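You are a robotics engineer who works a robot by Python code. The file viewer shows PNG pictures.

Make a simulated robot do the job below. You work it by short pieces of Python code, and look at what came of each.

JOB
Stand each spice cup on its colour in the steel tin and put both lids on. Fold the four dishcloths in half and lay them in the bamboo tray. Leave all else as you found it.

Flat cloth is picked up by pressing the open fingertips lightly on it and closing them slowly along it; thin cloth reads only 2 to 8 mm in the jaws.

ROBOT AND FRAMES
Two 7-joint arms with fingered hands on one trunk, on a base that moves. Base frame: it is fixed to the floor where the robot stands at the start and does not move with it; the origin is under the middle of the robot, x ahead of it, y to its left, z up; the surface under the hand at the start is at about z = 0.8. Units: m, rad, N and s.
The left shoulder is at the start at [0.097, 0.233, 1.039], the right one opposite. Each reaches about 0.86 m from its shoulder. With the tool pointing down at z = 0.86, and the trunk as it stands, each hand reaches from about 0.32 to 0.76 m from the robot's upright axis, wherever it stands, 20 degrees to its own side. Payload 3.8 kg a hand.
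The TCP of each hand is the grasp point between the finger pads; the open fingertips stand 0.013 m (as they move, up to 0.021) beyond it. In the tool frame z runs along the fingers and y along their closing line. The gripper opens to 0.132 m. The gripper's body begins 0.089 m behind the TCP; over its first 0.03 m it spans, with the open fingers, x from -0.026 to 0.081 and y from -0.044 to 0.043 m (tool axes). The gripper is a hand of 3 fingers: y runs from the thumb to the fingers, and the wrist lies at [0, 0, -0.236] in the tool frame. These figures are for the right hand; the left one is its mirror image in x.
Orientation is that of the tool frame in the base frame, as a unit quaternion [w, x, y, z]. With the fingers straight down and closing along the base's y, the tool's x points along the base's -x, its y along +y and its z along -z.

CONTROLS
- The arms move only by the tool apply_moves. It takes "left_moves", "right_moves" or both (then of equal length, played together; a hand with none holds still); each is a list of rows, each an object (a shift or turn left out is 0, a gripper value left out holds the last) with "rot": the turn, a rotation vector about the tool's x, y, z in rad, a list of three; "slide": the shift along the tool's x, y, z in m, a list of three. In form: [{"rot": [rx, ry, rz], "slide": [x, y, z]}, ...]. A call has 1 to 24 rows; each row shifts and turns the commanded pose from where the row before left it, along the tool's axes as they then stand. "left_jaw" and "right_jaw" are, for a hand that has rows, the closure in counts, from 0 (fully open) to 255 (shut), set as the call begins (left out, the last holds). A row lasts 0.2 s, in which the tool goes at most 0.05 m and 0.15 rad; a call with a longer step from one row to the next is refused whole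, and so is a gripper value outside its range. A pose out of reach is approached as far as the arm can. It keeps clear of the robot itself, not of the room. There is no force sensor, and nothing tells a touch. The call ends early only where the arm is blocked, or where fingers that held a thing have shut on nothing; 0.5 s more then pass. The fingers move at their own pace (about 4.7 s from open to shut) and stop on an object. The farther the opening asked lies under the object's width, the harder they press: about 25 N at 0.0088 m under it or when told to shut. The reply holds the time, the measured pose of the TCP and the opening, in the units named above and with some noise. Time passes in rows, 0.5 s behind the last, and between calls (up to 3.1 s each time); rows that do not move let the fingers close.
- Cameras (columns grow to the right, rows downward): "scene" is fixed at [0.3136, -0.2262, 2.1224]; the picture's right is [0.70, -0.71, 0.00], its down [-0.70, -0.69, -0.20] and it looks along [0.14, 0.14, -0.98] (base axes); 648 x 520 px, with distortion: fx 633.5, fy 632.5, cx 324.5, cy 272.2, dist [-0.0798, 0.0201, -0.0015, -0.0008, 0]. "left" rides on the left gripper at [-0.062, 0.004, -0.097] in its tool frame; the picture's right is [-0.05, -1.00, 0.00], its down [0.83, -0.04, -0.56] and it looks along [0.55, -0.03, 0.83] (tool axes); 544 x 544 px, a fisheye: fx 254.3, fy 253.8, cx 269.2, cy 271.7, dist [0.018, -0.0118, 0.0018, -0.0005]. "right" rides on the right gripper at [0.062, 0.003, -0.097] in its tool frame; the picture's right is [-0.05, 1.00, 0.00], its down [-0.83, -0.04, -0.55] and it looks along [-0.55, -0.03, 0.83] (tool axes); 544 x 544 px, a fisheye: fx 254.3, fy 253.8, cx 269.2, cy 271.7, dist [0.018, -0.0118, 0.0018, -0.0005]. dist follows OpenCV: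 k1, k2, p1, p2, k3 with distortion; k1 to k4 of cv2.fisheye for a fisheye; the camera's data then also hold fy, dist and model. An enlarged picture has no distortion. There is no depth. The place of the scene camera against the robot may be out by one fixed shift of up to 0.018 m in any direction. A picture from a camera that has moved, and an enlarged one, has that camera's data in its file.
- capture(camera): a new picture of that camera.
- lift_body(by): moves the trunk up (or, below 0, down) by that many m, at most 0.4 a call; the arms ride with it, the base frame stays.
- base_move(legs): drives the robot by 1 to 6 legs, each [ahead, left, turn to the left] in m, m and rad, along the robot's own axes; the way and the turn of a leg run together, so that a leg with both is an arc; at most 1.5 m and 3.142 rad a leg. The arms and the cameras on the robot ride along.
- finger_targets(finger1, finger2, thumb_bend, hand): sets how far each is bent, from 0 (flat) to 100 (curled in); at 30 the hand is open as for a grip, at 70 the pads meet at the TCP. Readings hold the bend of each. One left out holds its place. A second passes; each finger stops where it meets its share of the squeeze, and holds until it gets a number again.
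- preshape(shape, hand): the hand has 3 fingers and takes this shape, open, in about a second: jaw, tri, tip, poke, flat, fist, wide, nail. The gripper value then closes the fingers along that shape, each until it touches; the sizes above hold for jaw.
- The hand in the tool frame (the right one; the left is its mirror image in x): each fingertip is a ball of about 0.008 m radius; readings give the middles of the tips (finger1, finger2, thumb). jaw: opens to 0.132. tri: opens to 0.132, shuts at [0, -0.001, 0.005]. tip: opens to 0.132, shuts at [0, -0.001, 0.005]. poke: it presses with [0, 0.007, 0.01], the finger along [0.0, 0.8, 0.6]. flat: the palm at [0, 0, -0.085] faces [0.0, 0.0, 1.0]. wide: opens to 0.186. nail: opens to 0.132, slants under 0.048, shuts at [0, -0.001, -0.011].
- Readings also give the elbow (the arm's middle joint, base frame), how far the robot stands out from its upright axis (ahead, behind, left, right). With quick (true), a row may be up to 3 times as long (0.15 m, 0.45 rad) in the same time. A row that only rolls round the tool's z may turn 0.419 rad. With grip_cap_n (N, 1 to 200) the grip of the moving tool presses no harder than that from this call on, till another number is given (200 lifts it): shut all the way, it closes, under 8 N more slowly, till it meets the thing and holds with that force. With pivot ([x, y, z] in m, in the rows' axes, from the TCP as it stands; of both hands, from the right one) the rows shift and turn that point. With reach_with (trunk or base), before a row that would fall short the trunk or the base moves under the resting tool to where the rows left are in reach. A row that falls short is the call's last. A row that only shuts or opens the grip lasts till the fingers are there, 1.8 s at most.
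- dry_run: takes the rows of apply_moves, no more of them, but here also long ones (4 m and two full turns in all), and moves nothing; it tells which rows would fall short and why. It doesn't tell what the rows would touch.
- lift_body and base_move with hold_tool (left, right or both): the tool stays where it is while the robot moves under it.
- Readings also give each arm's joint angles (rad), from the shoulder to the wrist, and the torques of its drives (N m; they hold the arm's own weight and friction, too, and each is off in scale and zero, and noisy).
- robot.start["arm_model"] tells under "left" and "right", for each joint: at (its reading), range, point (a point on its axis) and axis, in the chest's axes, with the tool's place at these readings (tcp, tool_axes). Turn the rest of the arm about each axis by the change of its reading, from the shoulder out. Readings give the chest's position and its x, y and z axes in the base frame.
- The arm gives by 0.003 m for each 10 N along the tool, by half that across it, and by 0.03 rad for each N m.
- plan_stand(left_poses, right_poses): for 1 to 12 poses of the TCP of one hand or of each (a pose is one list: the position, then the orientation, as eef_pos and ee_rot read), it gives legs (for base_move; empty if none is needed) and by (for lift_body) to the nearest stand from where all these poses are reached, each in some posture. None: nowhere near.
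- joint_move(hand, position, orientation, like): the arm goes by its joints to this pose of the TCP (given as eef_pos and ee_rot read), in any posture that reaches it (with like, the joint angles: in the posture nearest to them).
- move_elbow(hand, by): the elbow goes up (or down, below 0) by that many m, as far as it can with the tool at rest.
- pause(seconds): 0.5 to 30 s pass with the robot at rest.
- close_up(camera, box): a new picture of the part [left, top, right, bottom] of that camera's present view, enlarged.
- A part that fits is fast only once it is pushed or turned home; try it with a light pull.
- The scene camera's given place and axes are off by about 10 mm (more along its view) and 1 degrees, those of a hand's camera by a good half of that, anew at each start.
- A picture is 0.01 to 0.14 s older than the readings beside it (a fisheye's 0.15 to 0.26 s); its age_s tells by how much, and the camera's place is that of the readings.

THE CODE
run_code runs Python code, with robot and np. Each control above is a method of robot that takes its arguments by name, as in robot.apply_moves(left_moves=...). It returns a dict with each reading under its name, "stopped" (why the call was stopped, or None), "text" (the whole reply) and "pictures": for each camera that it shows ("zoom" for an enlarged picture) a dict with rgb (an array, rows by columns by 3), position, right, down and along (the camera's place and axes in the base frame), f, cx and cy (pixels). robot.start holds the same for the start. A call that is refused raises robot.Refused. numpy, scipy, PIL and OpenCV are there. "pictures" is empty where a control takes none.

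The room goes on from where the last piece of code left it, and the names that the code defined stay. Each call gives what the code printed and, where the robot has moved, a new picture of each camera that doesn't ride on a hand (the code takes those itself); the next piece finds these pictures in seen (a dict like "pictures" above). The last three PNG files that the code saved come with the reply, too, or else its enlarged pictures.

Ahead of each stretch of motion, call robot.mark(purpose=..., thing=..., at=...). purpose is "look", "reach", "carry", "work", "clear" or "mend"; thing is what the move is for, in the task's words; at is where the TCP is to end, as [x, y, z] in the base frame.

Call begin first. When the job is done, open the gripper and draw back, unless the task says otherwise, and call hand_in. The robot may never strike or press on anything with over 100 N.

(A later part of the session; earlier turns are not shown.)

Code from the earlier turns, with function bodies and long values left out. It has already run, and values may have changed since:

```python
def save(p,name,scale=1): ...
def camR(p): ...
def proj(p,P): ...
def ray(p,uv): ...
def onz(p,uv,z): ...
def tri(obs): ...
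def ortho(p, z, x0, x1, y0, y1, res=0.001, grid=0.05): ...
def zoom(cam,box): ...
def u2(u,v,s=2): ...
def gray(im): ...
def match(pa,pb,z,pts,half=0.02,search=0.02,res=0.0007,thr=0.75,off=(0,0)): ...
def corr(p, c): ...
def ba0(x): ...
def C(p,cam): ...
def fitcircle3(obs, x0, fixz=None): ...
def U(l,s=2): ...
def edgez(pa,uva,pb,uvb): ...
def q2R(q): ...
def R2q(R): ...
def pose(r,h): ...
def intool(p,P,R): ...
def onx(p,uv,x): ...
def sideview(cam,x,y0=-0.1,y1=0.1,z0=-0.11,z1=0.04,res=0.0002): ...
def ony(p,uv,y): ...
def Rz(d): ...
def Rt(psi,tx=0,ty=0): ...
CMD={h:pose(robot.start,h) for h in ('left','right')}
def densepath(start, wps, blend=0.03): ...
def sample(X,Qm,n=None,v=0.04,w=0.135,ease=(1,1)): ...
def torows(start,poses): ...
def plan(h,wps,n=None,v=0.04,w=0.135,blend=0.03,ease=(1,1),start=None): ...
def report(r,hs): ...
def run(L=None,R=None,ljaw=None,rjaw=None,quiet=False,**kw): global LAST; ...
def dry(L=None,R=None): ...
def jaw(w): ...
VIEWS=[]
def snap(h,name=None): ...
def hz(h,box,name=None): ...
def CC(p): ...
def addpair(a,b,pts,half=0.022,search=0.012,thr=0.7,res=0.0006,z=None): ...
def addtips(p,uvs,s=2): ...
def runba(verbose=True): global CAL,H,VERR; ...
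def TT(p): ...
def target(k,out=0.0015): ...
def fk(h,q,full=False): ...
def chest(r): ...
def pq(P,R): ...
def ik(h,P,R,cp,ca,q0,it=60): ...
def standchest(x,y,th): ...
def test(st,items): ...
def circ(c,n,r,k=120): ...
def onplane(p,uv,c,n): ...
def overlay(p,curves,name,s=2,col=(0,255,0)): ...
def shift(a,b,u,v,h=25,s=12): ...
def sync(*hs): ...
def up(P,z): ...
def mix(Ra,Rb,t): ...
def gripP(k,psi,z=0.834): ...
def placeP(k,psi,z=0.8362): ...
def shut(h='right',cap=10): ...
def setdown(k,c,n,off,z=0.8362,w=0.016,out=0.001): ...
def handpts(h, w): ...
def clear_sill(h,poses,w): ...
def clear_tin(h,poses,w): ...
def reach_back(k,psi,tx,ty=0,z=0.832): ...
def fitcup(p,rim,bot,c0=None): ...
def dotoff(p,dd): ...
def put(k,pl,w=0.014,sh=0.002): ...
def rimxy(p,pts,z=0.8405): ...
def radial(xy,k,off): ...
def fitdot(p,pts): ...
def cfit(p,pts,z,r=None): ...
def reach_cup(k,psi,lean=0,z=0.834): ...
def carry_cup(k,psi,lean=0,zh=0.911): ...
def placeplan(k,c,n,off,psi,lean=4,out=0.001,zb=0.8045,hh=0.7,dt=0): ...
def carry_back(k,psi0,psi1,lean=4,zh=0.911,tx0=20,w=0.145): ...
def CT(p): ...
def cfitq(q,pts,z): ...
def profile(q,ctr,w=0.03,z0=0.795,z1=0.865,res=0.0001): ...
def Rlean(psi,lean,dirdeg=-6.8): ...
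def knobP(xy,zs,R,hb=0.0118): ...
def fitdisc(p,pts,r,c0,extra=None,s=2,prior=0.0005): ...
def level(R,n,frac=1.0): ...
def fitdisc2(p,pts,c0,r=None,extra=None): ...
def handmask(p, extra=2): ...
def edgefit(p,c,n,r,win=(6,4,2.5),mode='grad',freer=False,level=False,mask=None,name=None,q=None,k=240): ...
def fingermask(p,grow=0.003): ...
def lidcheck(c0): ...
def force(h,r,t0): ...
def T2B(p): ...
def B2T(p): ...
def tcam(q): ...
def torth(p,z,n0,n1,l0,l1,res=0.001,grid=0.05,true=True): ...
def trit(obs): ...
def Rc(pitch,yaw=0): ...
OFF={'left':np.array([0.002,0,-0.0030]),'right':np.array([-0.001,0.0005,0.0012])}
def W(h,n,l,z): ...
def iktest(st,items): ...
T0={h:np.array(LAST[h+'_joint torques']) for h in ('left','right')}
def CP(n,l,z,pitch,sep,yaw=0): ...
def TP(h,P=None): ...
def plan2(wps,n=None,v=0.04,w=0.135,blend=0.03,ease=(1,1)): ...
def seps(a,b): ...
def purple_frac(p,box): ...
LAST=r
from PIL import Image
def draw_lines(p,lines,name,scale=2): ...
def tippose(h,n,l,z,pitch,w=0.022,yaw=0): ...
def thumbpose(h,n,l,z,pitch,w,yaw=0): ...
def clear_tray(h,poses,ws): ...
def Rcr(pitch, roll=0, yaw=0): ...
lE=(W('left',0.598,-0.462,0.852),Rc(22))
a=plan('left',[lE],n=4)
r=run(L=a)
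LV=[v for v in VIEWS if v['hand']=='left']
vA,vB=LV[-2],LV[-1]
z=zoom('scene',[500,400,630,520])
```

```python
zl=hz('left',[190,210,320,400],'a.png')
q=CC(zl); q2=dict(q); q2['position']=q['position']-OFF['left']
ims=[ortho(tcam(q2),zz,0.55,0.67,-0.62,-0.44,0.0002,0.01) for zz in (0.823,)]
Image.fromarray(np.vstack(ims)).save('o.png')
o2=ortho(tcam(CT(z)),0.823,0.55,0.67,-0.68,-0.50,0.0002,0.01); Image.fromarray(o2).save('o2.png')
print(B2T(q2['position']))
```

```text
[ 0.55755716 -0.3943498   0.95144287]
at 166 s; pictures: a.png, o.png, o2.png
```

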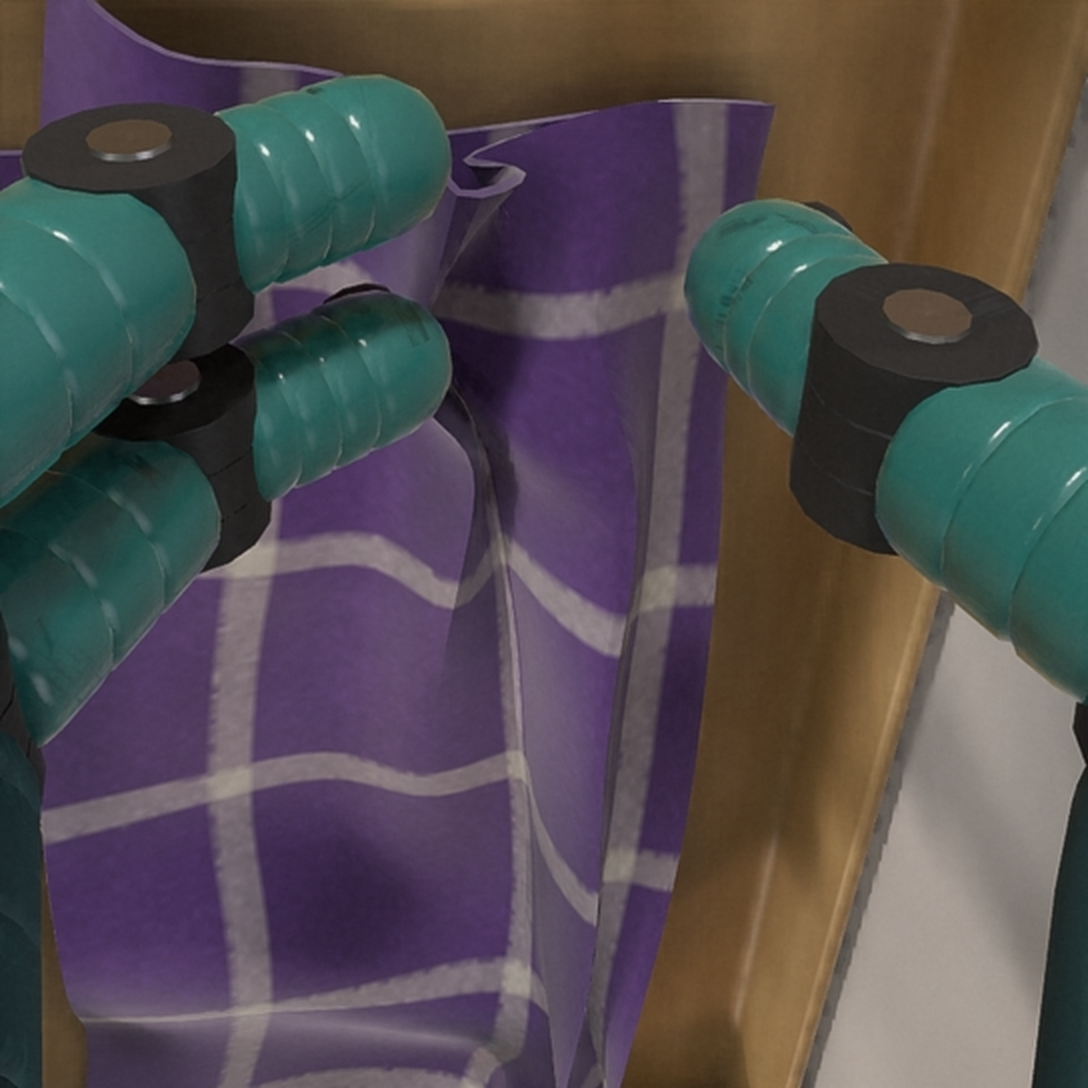

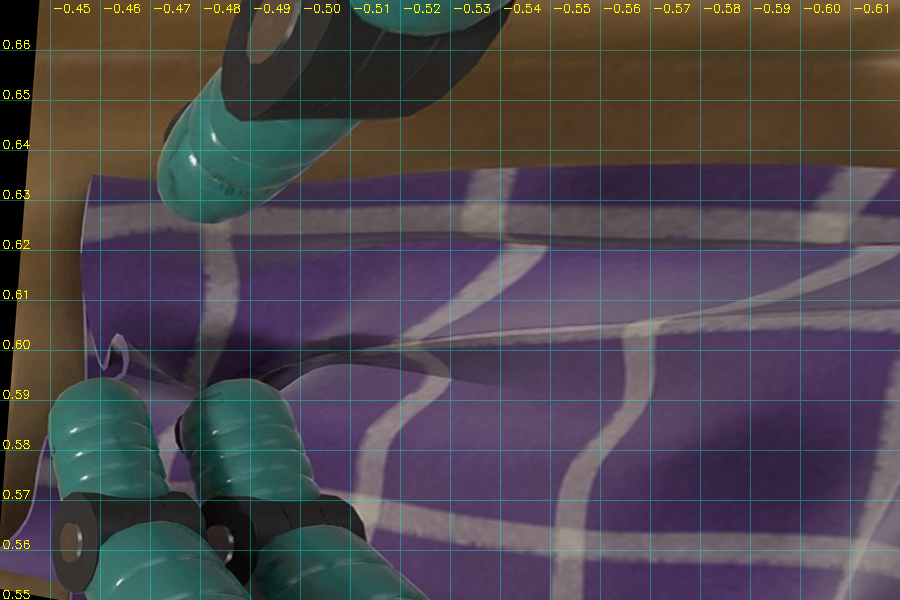

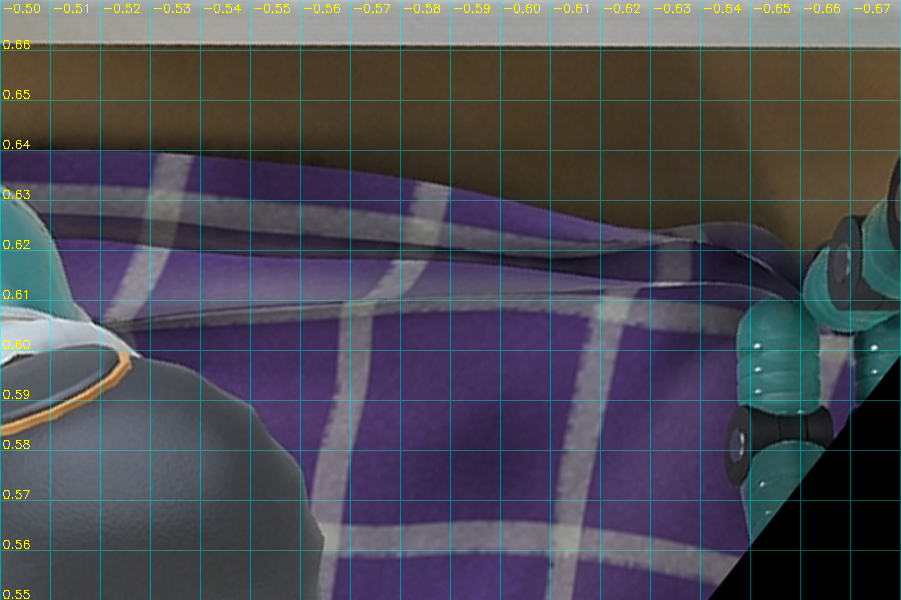

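```python
w1=0.018
pG=tippose('left',0.603,-0.538,0.8175,21,w1)
pV=tippose('left',0.600,-0.536,0.842,23,w1)
a=plan('left',[pV,pG],v=0.018,blend=0.012)
print(len(a),np.round([TP('left',p[0]) for p in a],3),clear_sill('left',a,w1))
def hand_gap(pl_,pr_,wl=0.02,wr=0.0):
    A=handpts('left',wl); B=handpts('right',wr); XA=pl_[0]+A[:,:3]@pl_[1].T; XB=pr_[0]+B[:,:3]@pr_[1].T
    return (np.linalg.norm(XA[:,None]-XB[None],axis=2)-A[:,3][:,None]-B[:,3][None]).min()
print('gap',hand_gap(a[-1],CMD['right']))
r=dry(L=a)
robot.mark(purpose='mend',thing='purple dishcloth',at=list(map(float,pG[0])))
if 'every row' in r['text'] and clear_sill('left',a,w1).min()>=12:
    r=run(L=a,ljaw=jaw(w1))
    pl=snap('left','l.png'); zl=hz('left',[170,170,360,360],'a.png'); zr2=hz('right',[190,270,350,430],'c.png')
```

```text
7 [[ 0.6   -0.47   0.852]
 [ 0.603 -0.485  0.852]
 [ 0.607 -0.502  0.852]
 [ 0.61  -0.52   0.853]
 [ 0.614 -0.535  0.847]
 [ 0.616 -0.538  0.834]
 [ 0.617 -0.538  0.828]] [17 15 13 10 10 11 11]
gap 0.03995066874053593
every row is in reach
left fingertips at the last pose, as now bent (base frame): [[0.537, -0.594, 0.813], [0.533, -0.617, 0.814], [0.571, -0.61, 0.829]]
at 166 s; pictures: scene
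```

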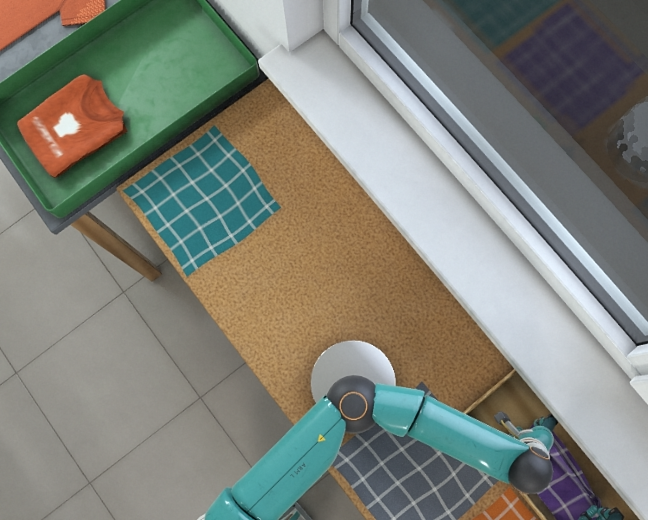

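```python
pG=tippose('left',0.603,-0.538,0.8172,23,w1)
pV=tippose('left',0.599,-0.536,0.843,27,w1)
a=plan('left',[pV,pG],v=0.018,blend=0.012)
print(clear_sill('left',a,w1))
if clear_sill('left',a,w1).min()>=13:
    r=run(L=a,ljaw=jaw(w1))
    pl=snap('left','l.png'); zl=hz('left',[170,170,360,360],'a.png'); zr2=hz('right',[190,270,350,430],'c.png')
```

```text
[18 17 15 14 12 16 16 15]
at 166 s; pictures: none, as the robot has not moved
```

```python
pV=tippose('left',0.597,-0.536,0.843,28,w1)
a=plan('left',[pV,pG],v=0.018,blend=0.012)
print(clear_sill('left',a,w1))
r=run(L=a,ljaw=jaw(w1))
pl=snap('left','l.png'); zl=hz('left',[170,170,360,360],'a.png'); zr2=hz('right',[190,270,350,430],'c.png')
```

```text
[18 17 16 15 14 18 16 15]
8 rows
left pos [ 0.5503 -0.6071  0.8257] err [-0.0005  0.0002  0.0007] rerr [-0.005 -0.003  0.001] w 0.0188 q [2.128, 0.426, -1.358, 1.072, -1.885, 1.368, 1.141]
t 168.3 stopped None chest [-0.0607, -0.4773, 1.0304]
at 168 s; pictures: scene, l.png, a.png, c.png
```

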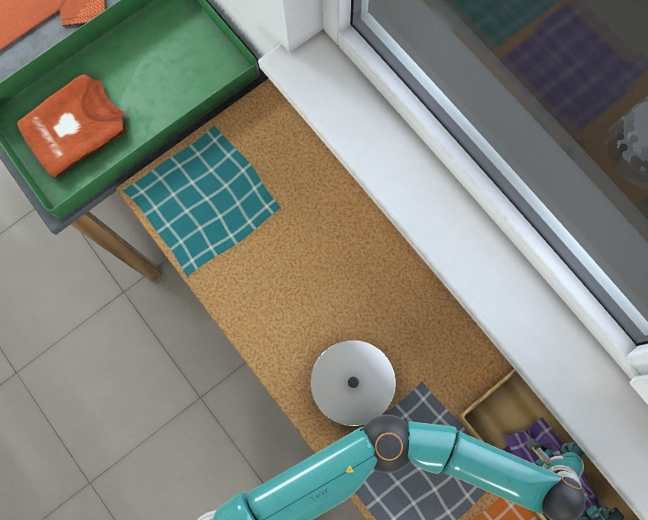

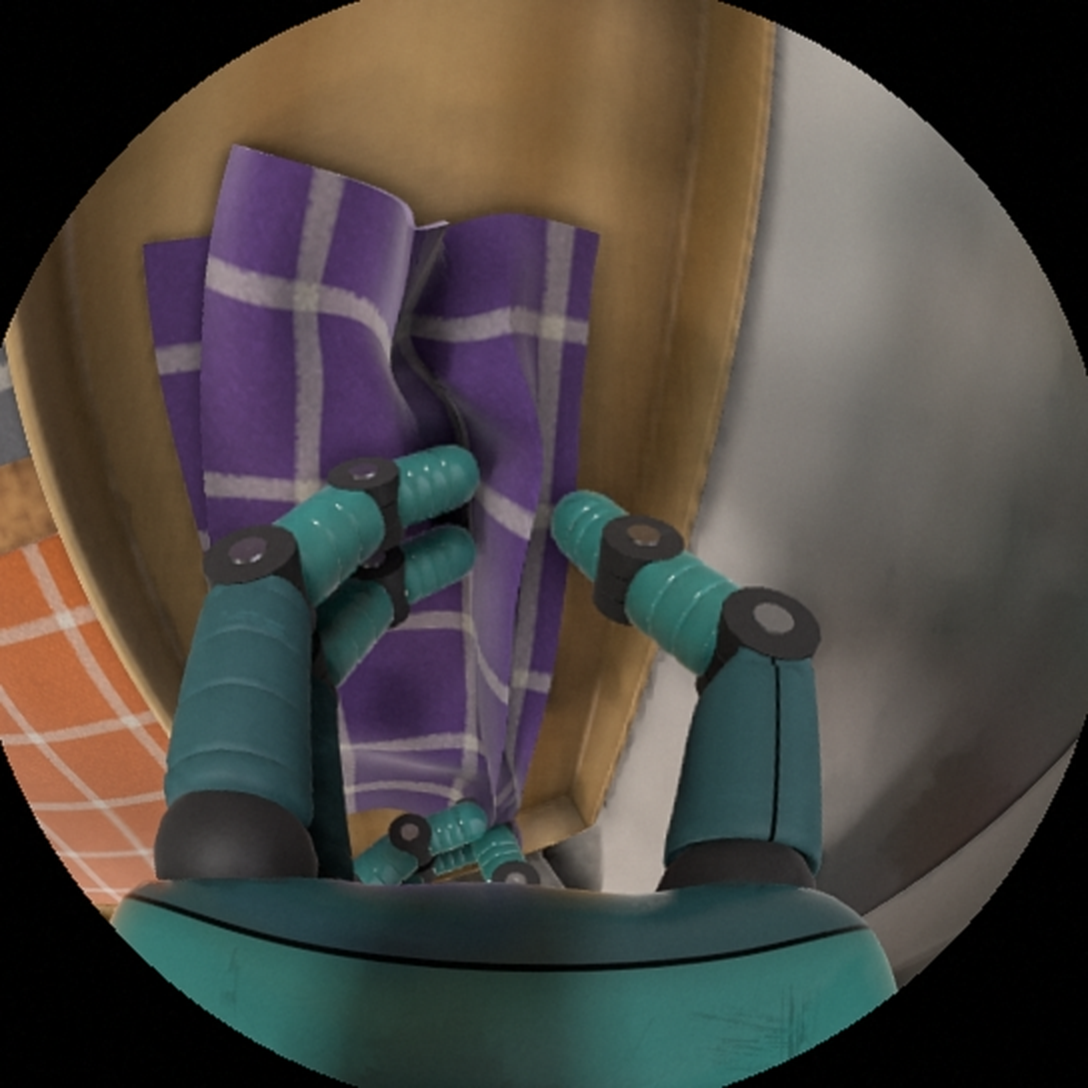

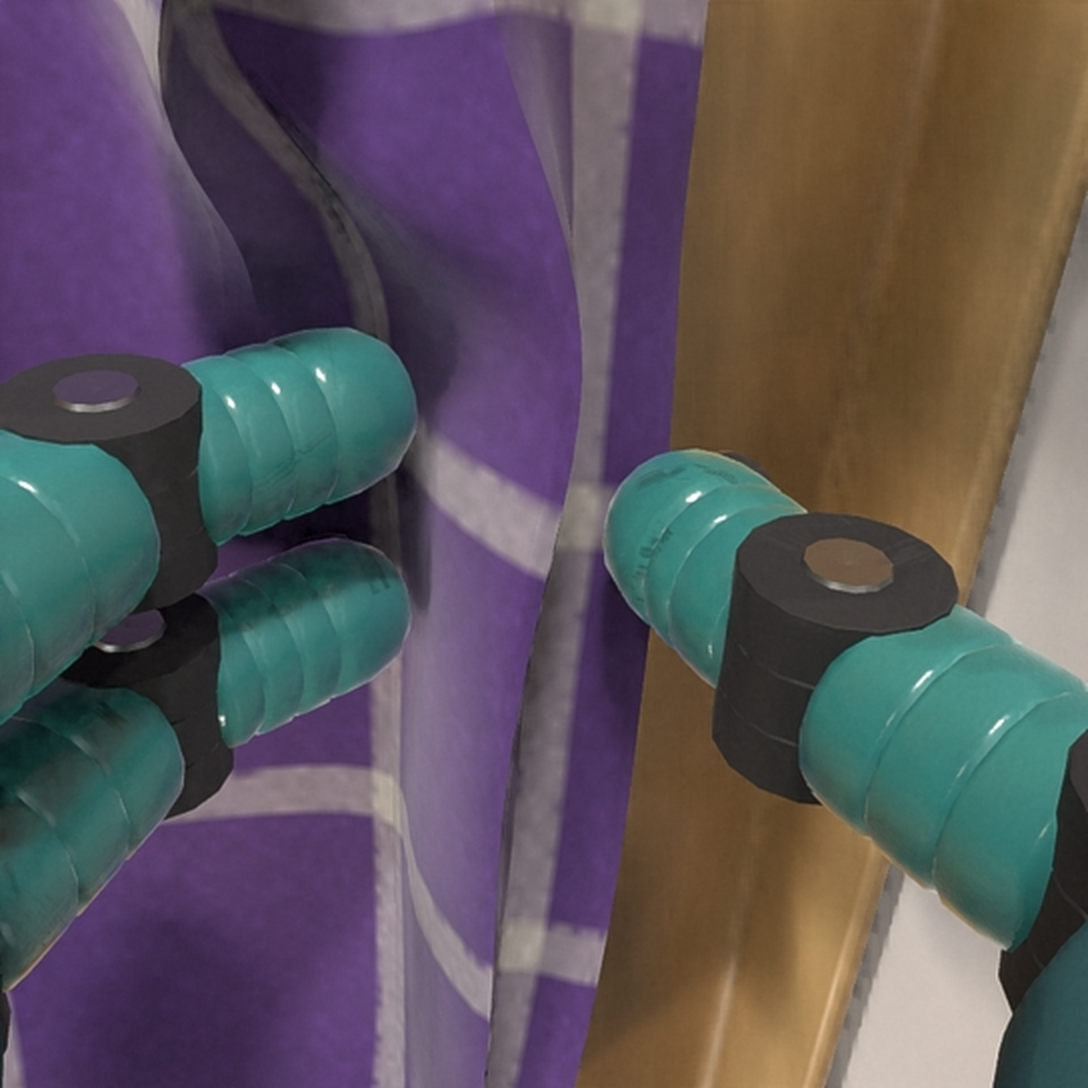

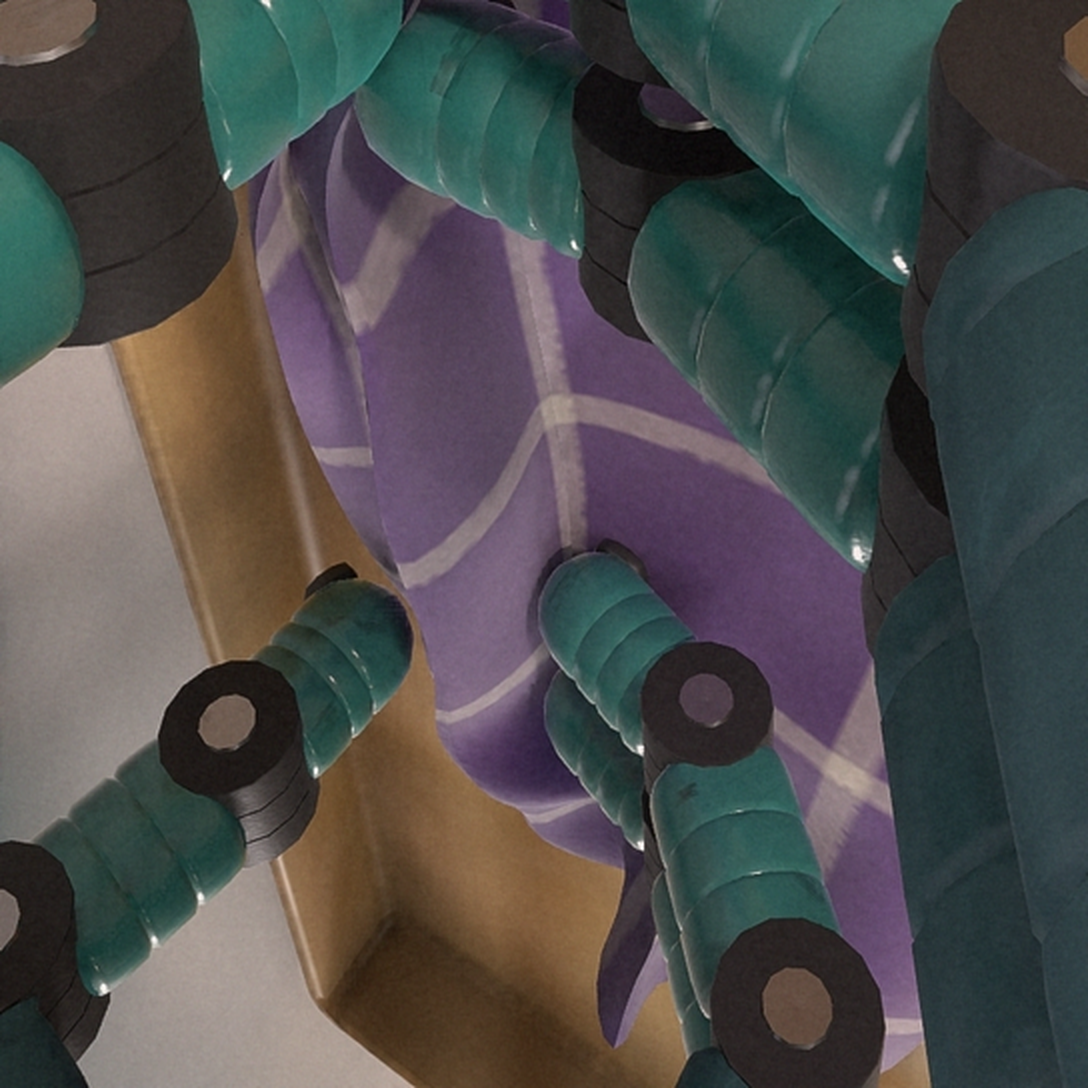

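```python
P0,R0=CMD['left']; dn=T2B([1,0,0])-T2B([0,0,0])
a=[(P0+[0,0,-d]+dn*e,R0) for d,e in ((0.0015,0.0005),(0.003,0.001),(0.0045,0.001),(0.0045,0.001),(0.0045,0.001))]
r=run(L=a,ljaw=255,grip_cap_n=25)
print(r['left_fingertips'],r['left_bend'])
pl=snap('left','l.png'); zl=hz('left',[170,170,360,360],'a.png'); zr2=hz('right',[190,270,350,430],'c.png')
```

```text
5 rows
left pos [ 0.551  -0.6077  0.8225] err [-0.0008 -0.0003  0.002 ] rerr [-0.007 -0.005  0.   ] w 0.0 q [2.122, 0.422, -1.36, 1.066, -1.888, 1.361, 1.14]
t 169.8 stopped None chest [-0.0608, -0.4773, 1.0304]
[[-0.0124, 0.0029, 0.0057], [0.01, 0.0038, 0.0069], [0.0004, -0.0072, 0.0046]] [71.0, 71.0, 70.0]
at 170 s; pictures: scene, l.png, a.png, c.png
```

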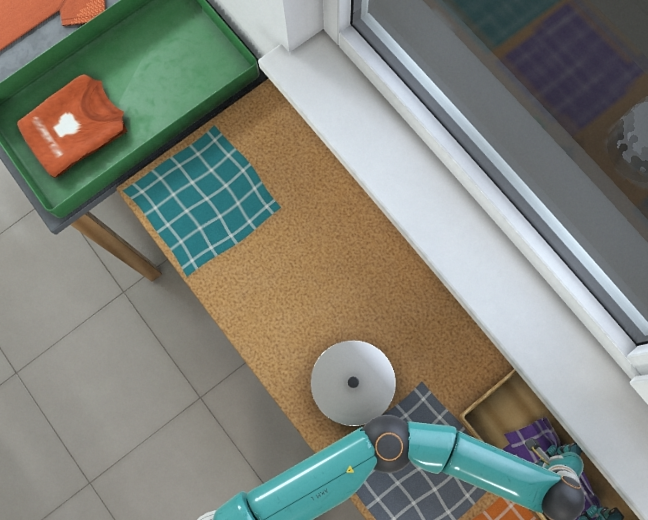

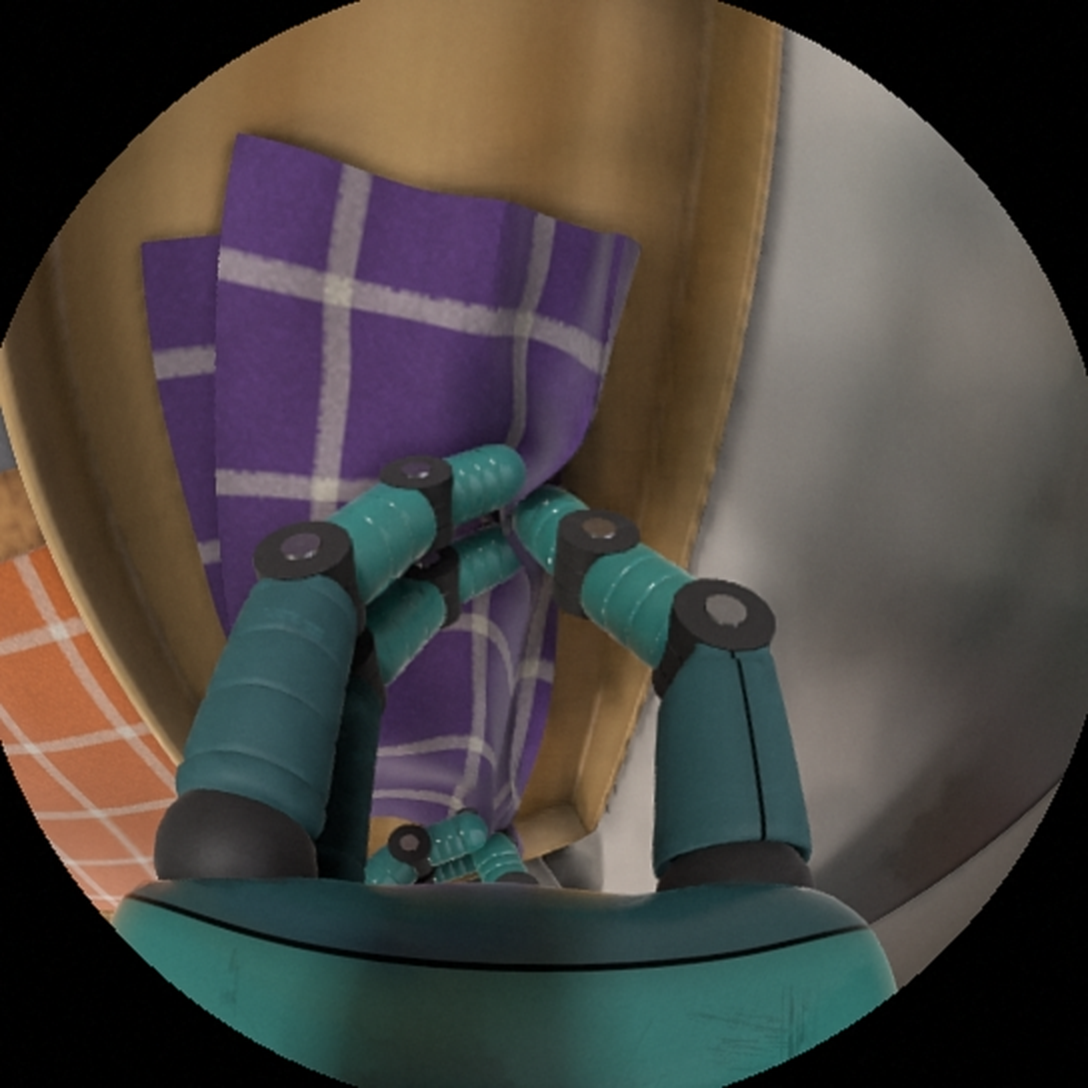

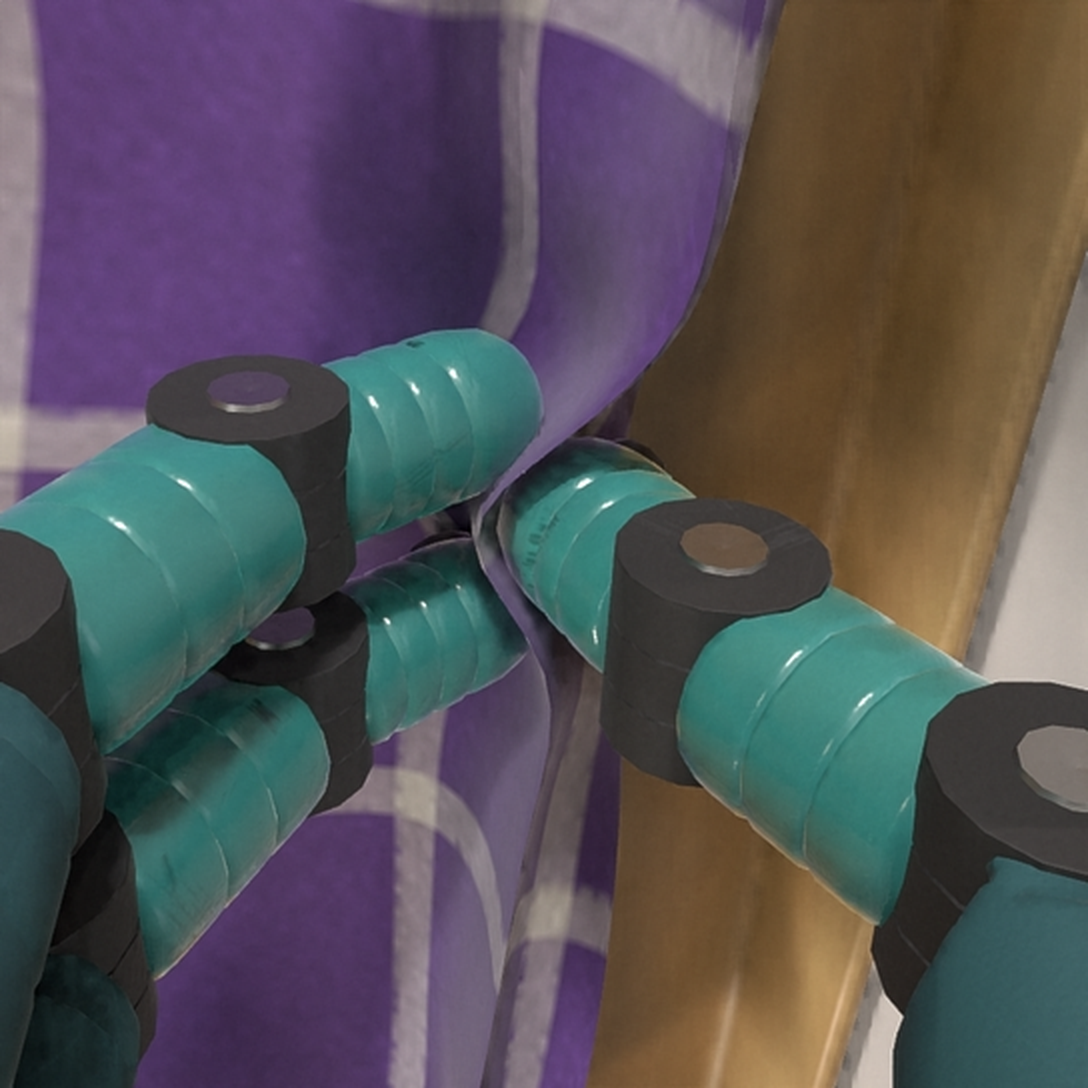

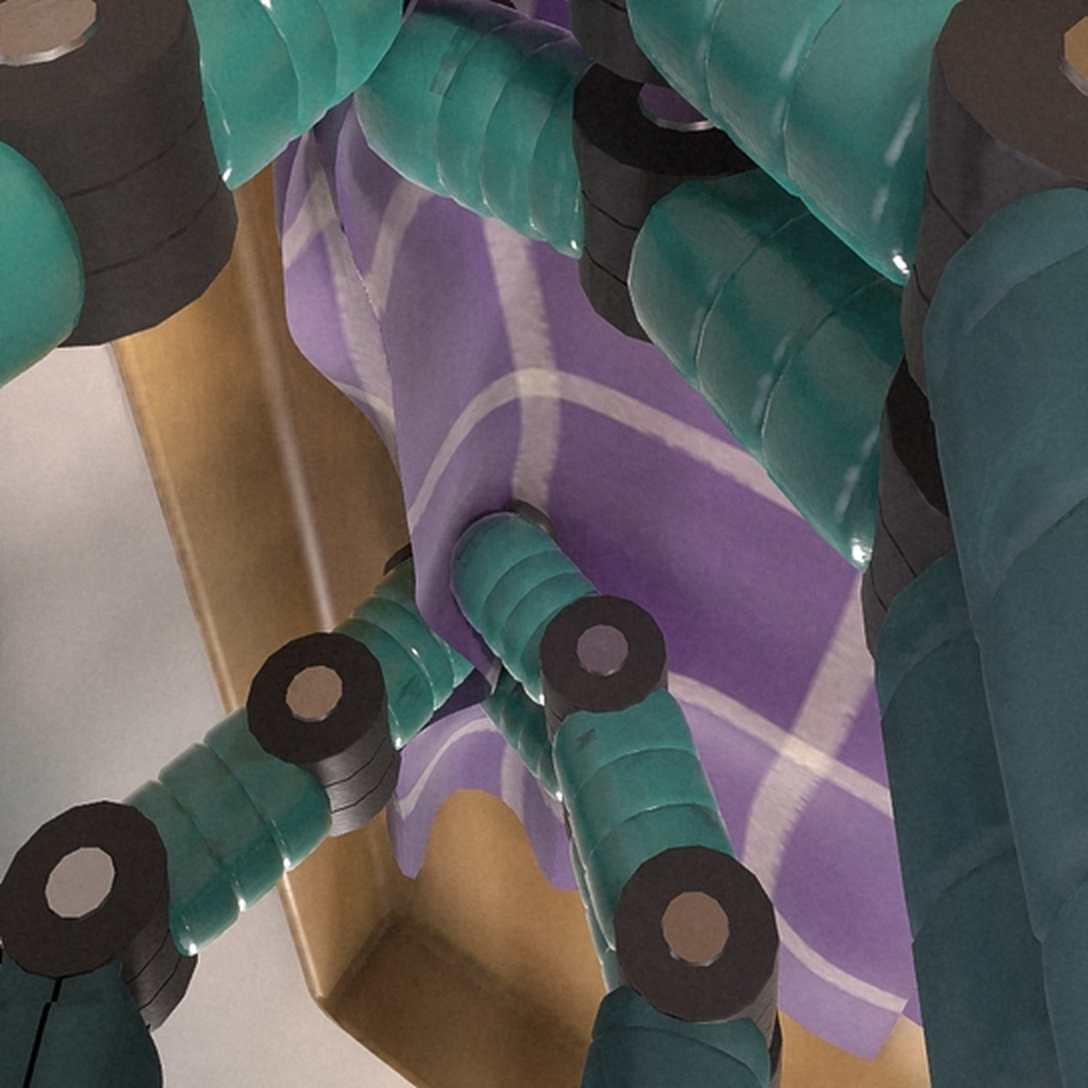

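```python
pG2=tippose('right',0.603,-0.662,0.8185,23,w1)
b=plan('right',[pG2],n=5)
print(clear_sill('right',b,w1),np.round(TP('right',pG2[0]),4))
robot.mark(purpose='mend',thing='purple dishcloth',at=list(map(float,pG2[0])))
r=run(R=b,quiet=True)
pr0=snap('right','r0.png')
r=run(R=[pG2],rjaw=jaw(w1))
pr=snap('right','r.png'); zr=hz('right',[170,150,370,350],'b.png')
```

```text
[31 29 26 20 16] [ 0.6169 -0.662   0.8293]
1 rows
right pos [ 0.5334 -0.7294  0.8304] err [ 0.0002  0.0005 -0.0001] rerr [-0.     0.001 -0.001] w 0.0195 q [2.072, 1.1, -1.477, 1.564, 1.384, -1.216, -2.142]
t 172.4 stopped None chest [-0.0607, -0.4773, 1.0304]
at 172 s; pictures: scene, r0.png, r.png, b.png
```

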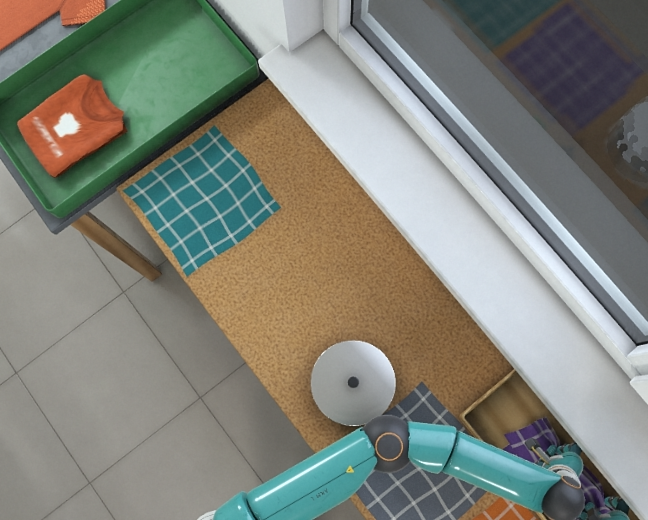

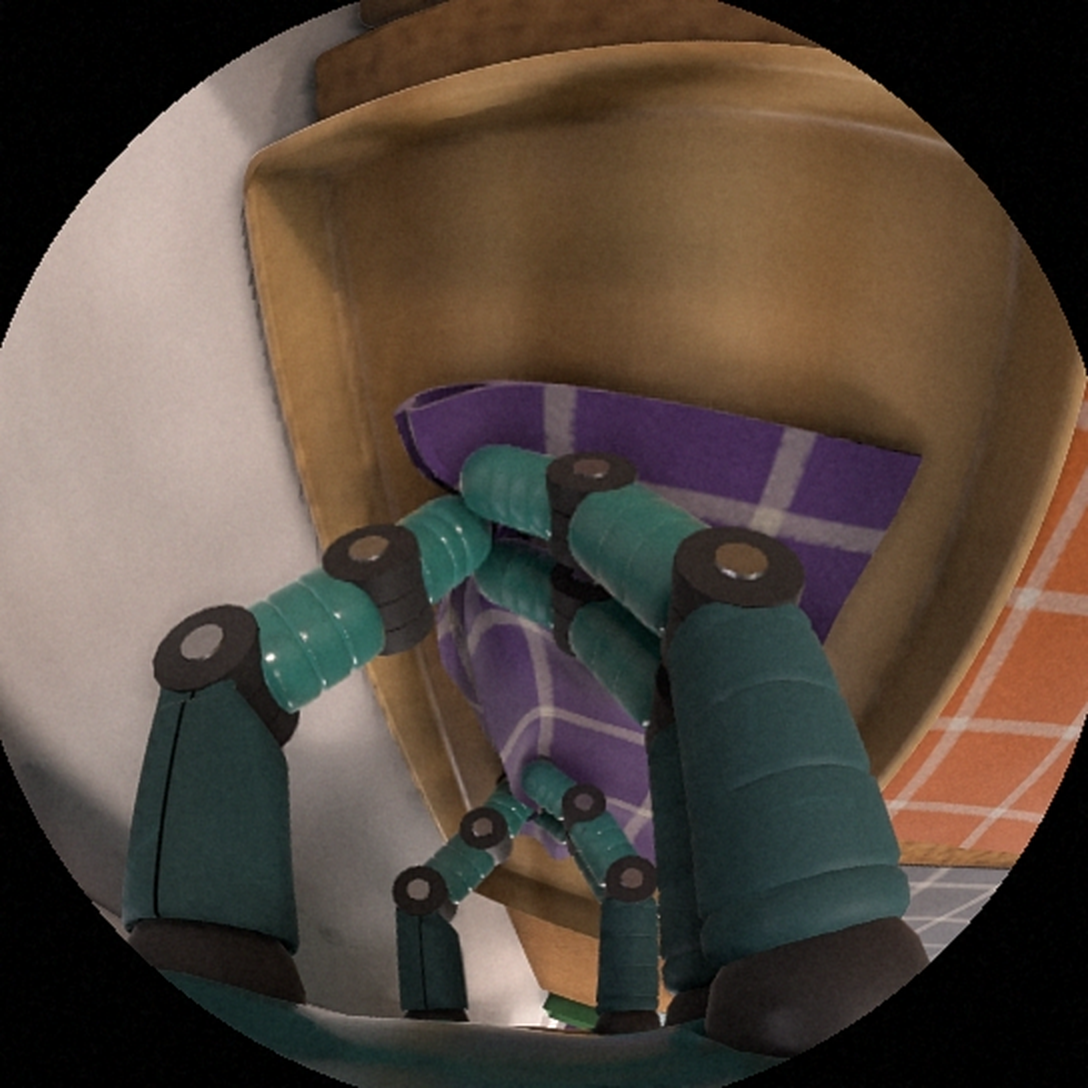

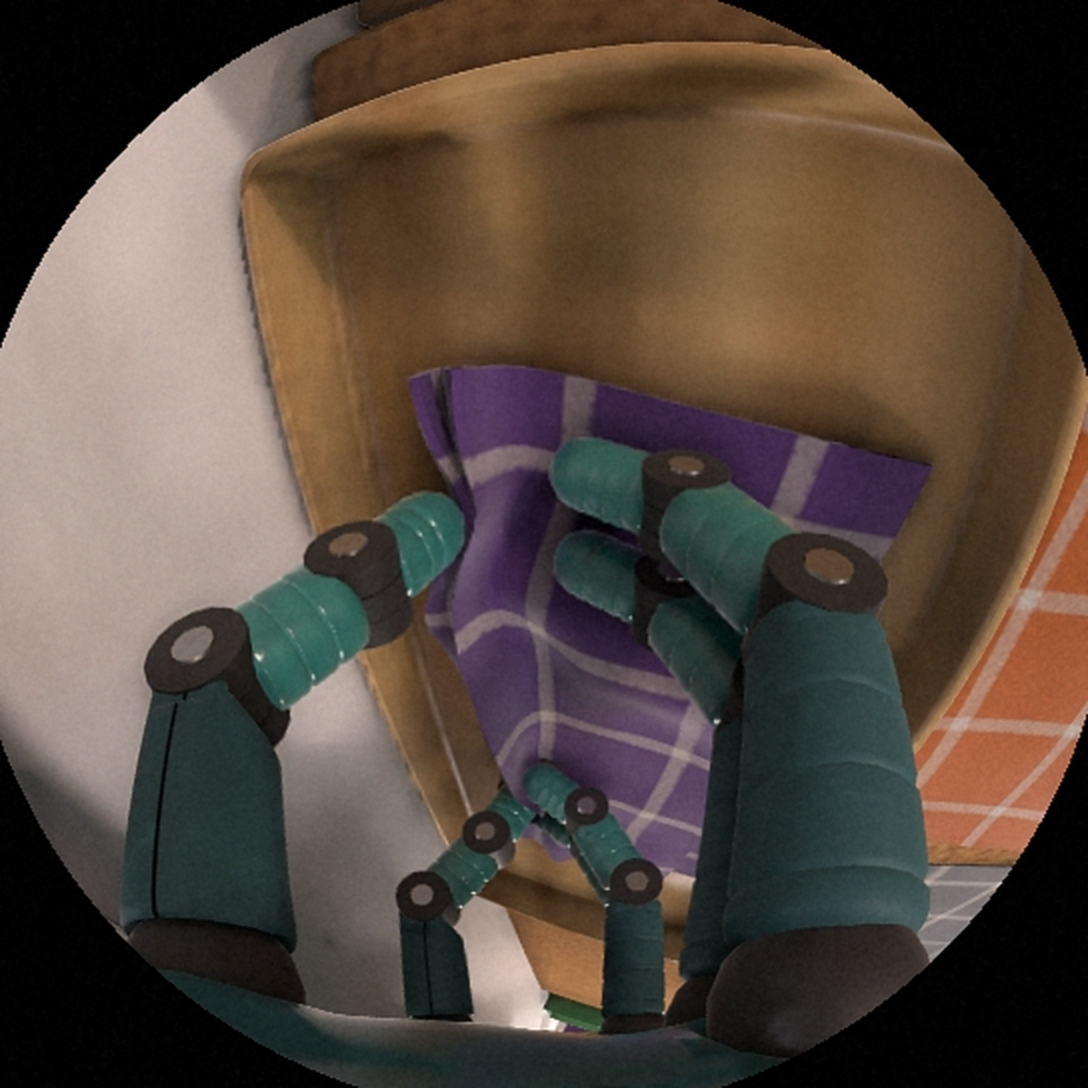

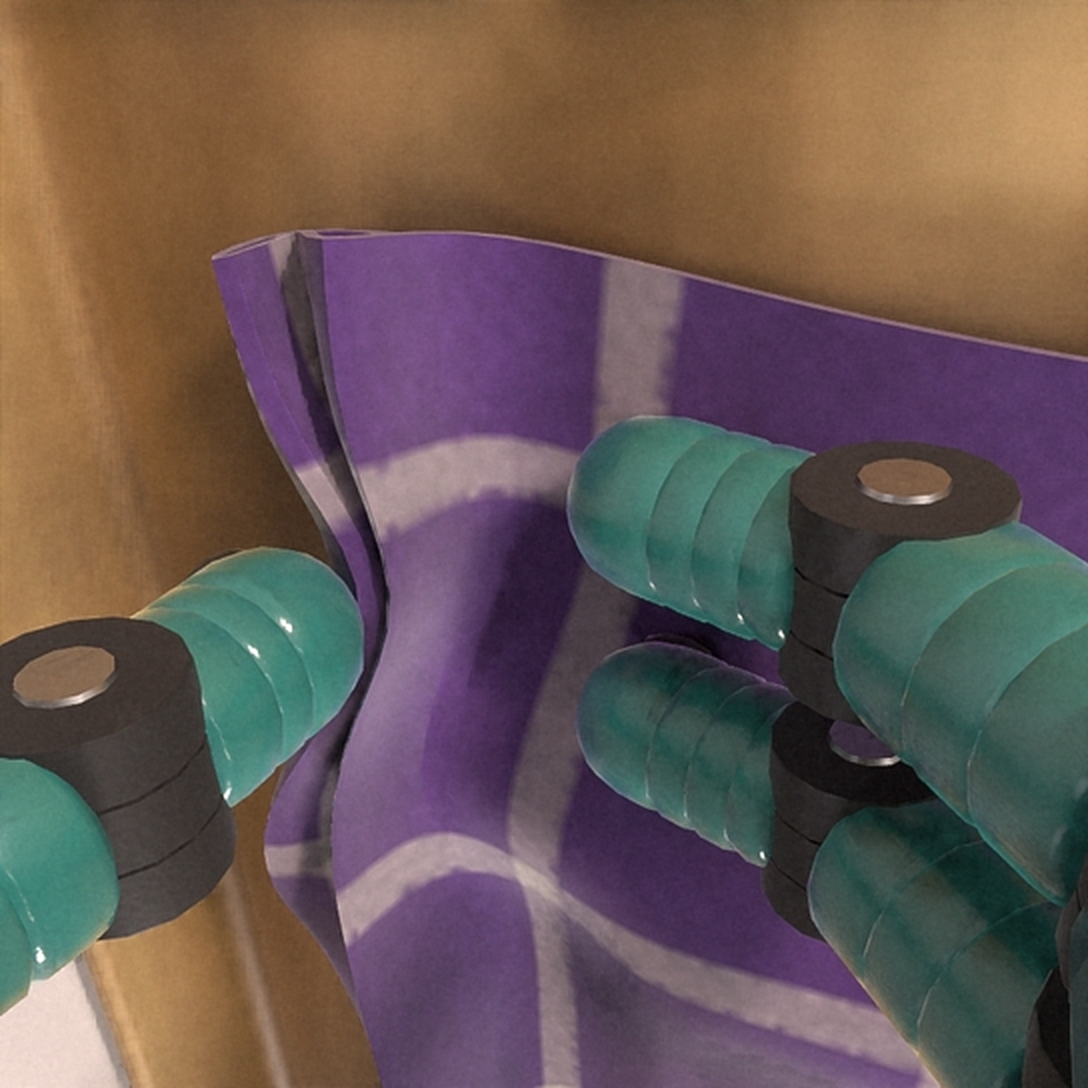

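```python
print(LAST['right_bend'])
r=robot.finger_targets(thumb_bend=54,hand='right'); LAST=r
print(r['stopped'],r['right_fingertips'],r['right_bend'],r['right_eef_pos'],CMD['right'][0],r['left_gripper_width'])
pr=snap('right','r.png'); zr=hz('right',[150,150,350,350],'b.png'); zl=hz('left',[190,290,340,440],'a.png')
```

```text
[65.0, 64.0, 64.0]
None [[0.0124, 0.0173, 0.0053], [-0.0118, 0.0174, 0.0056], [0.0001, -0.0355, 0.0043]] [65.0, 65.0, 54.0] [0.5334, -0.7293, 0.8305] [ 0.53316736 -0.72988543  0.8304847 ] 0.0
at 173 s; pictures: scene, r.png, b.png, a.png
```

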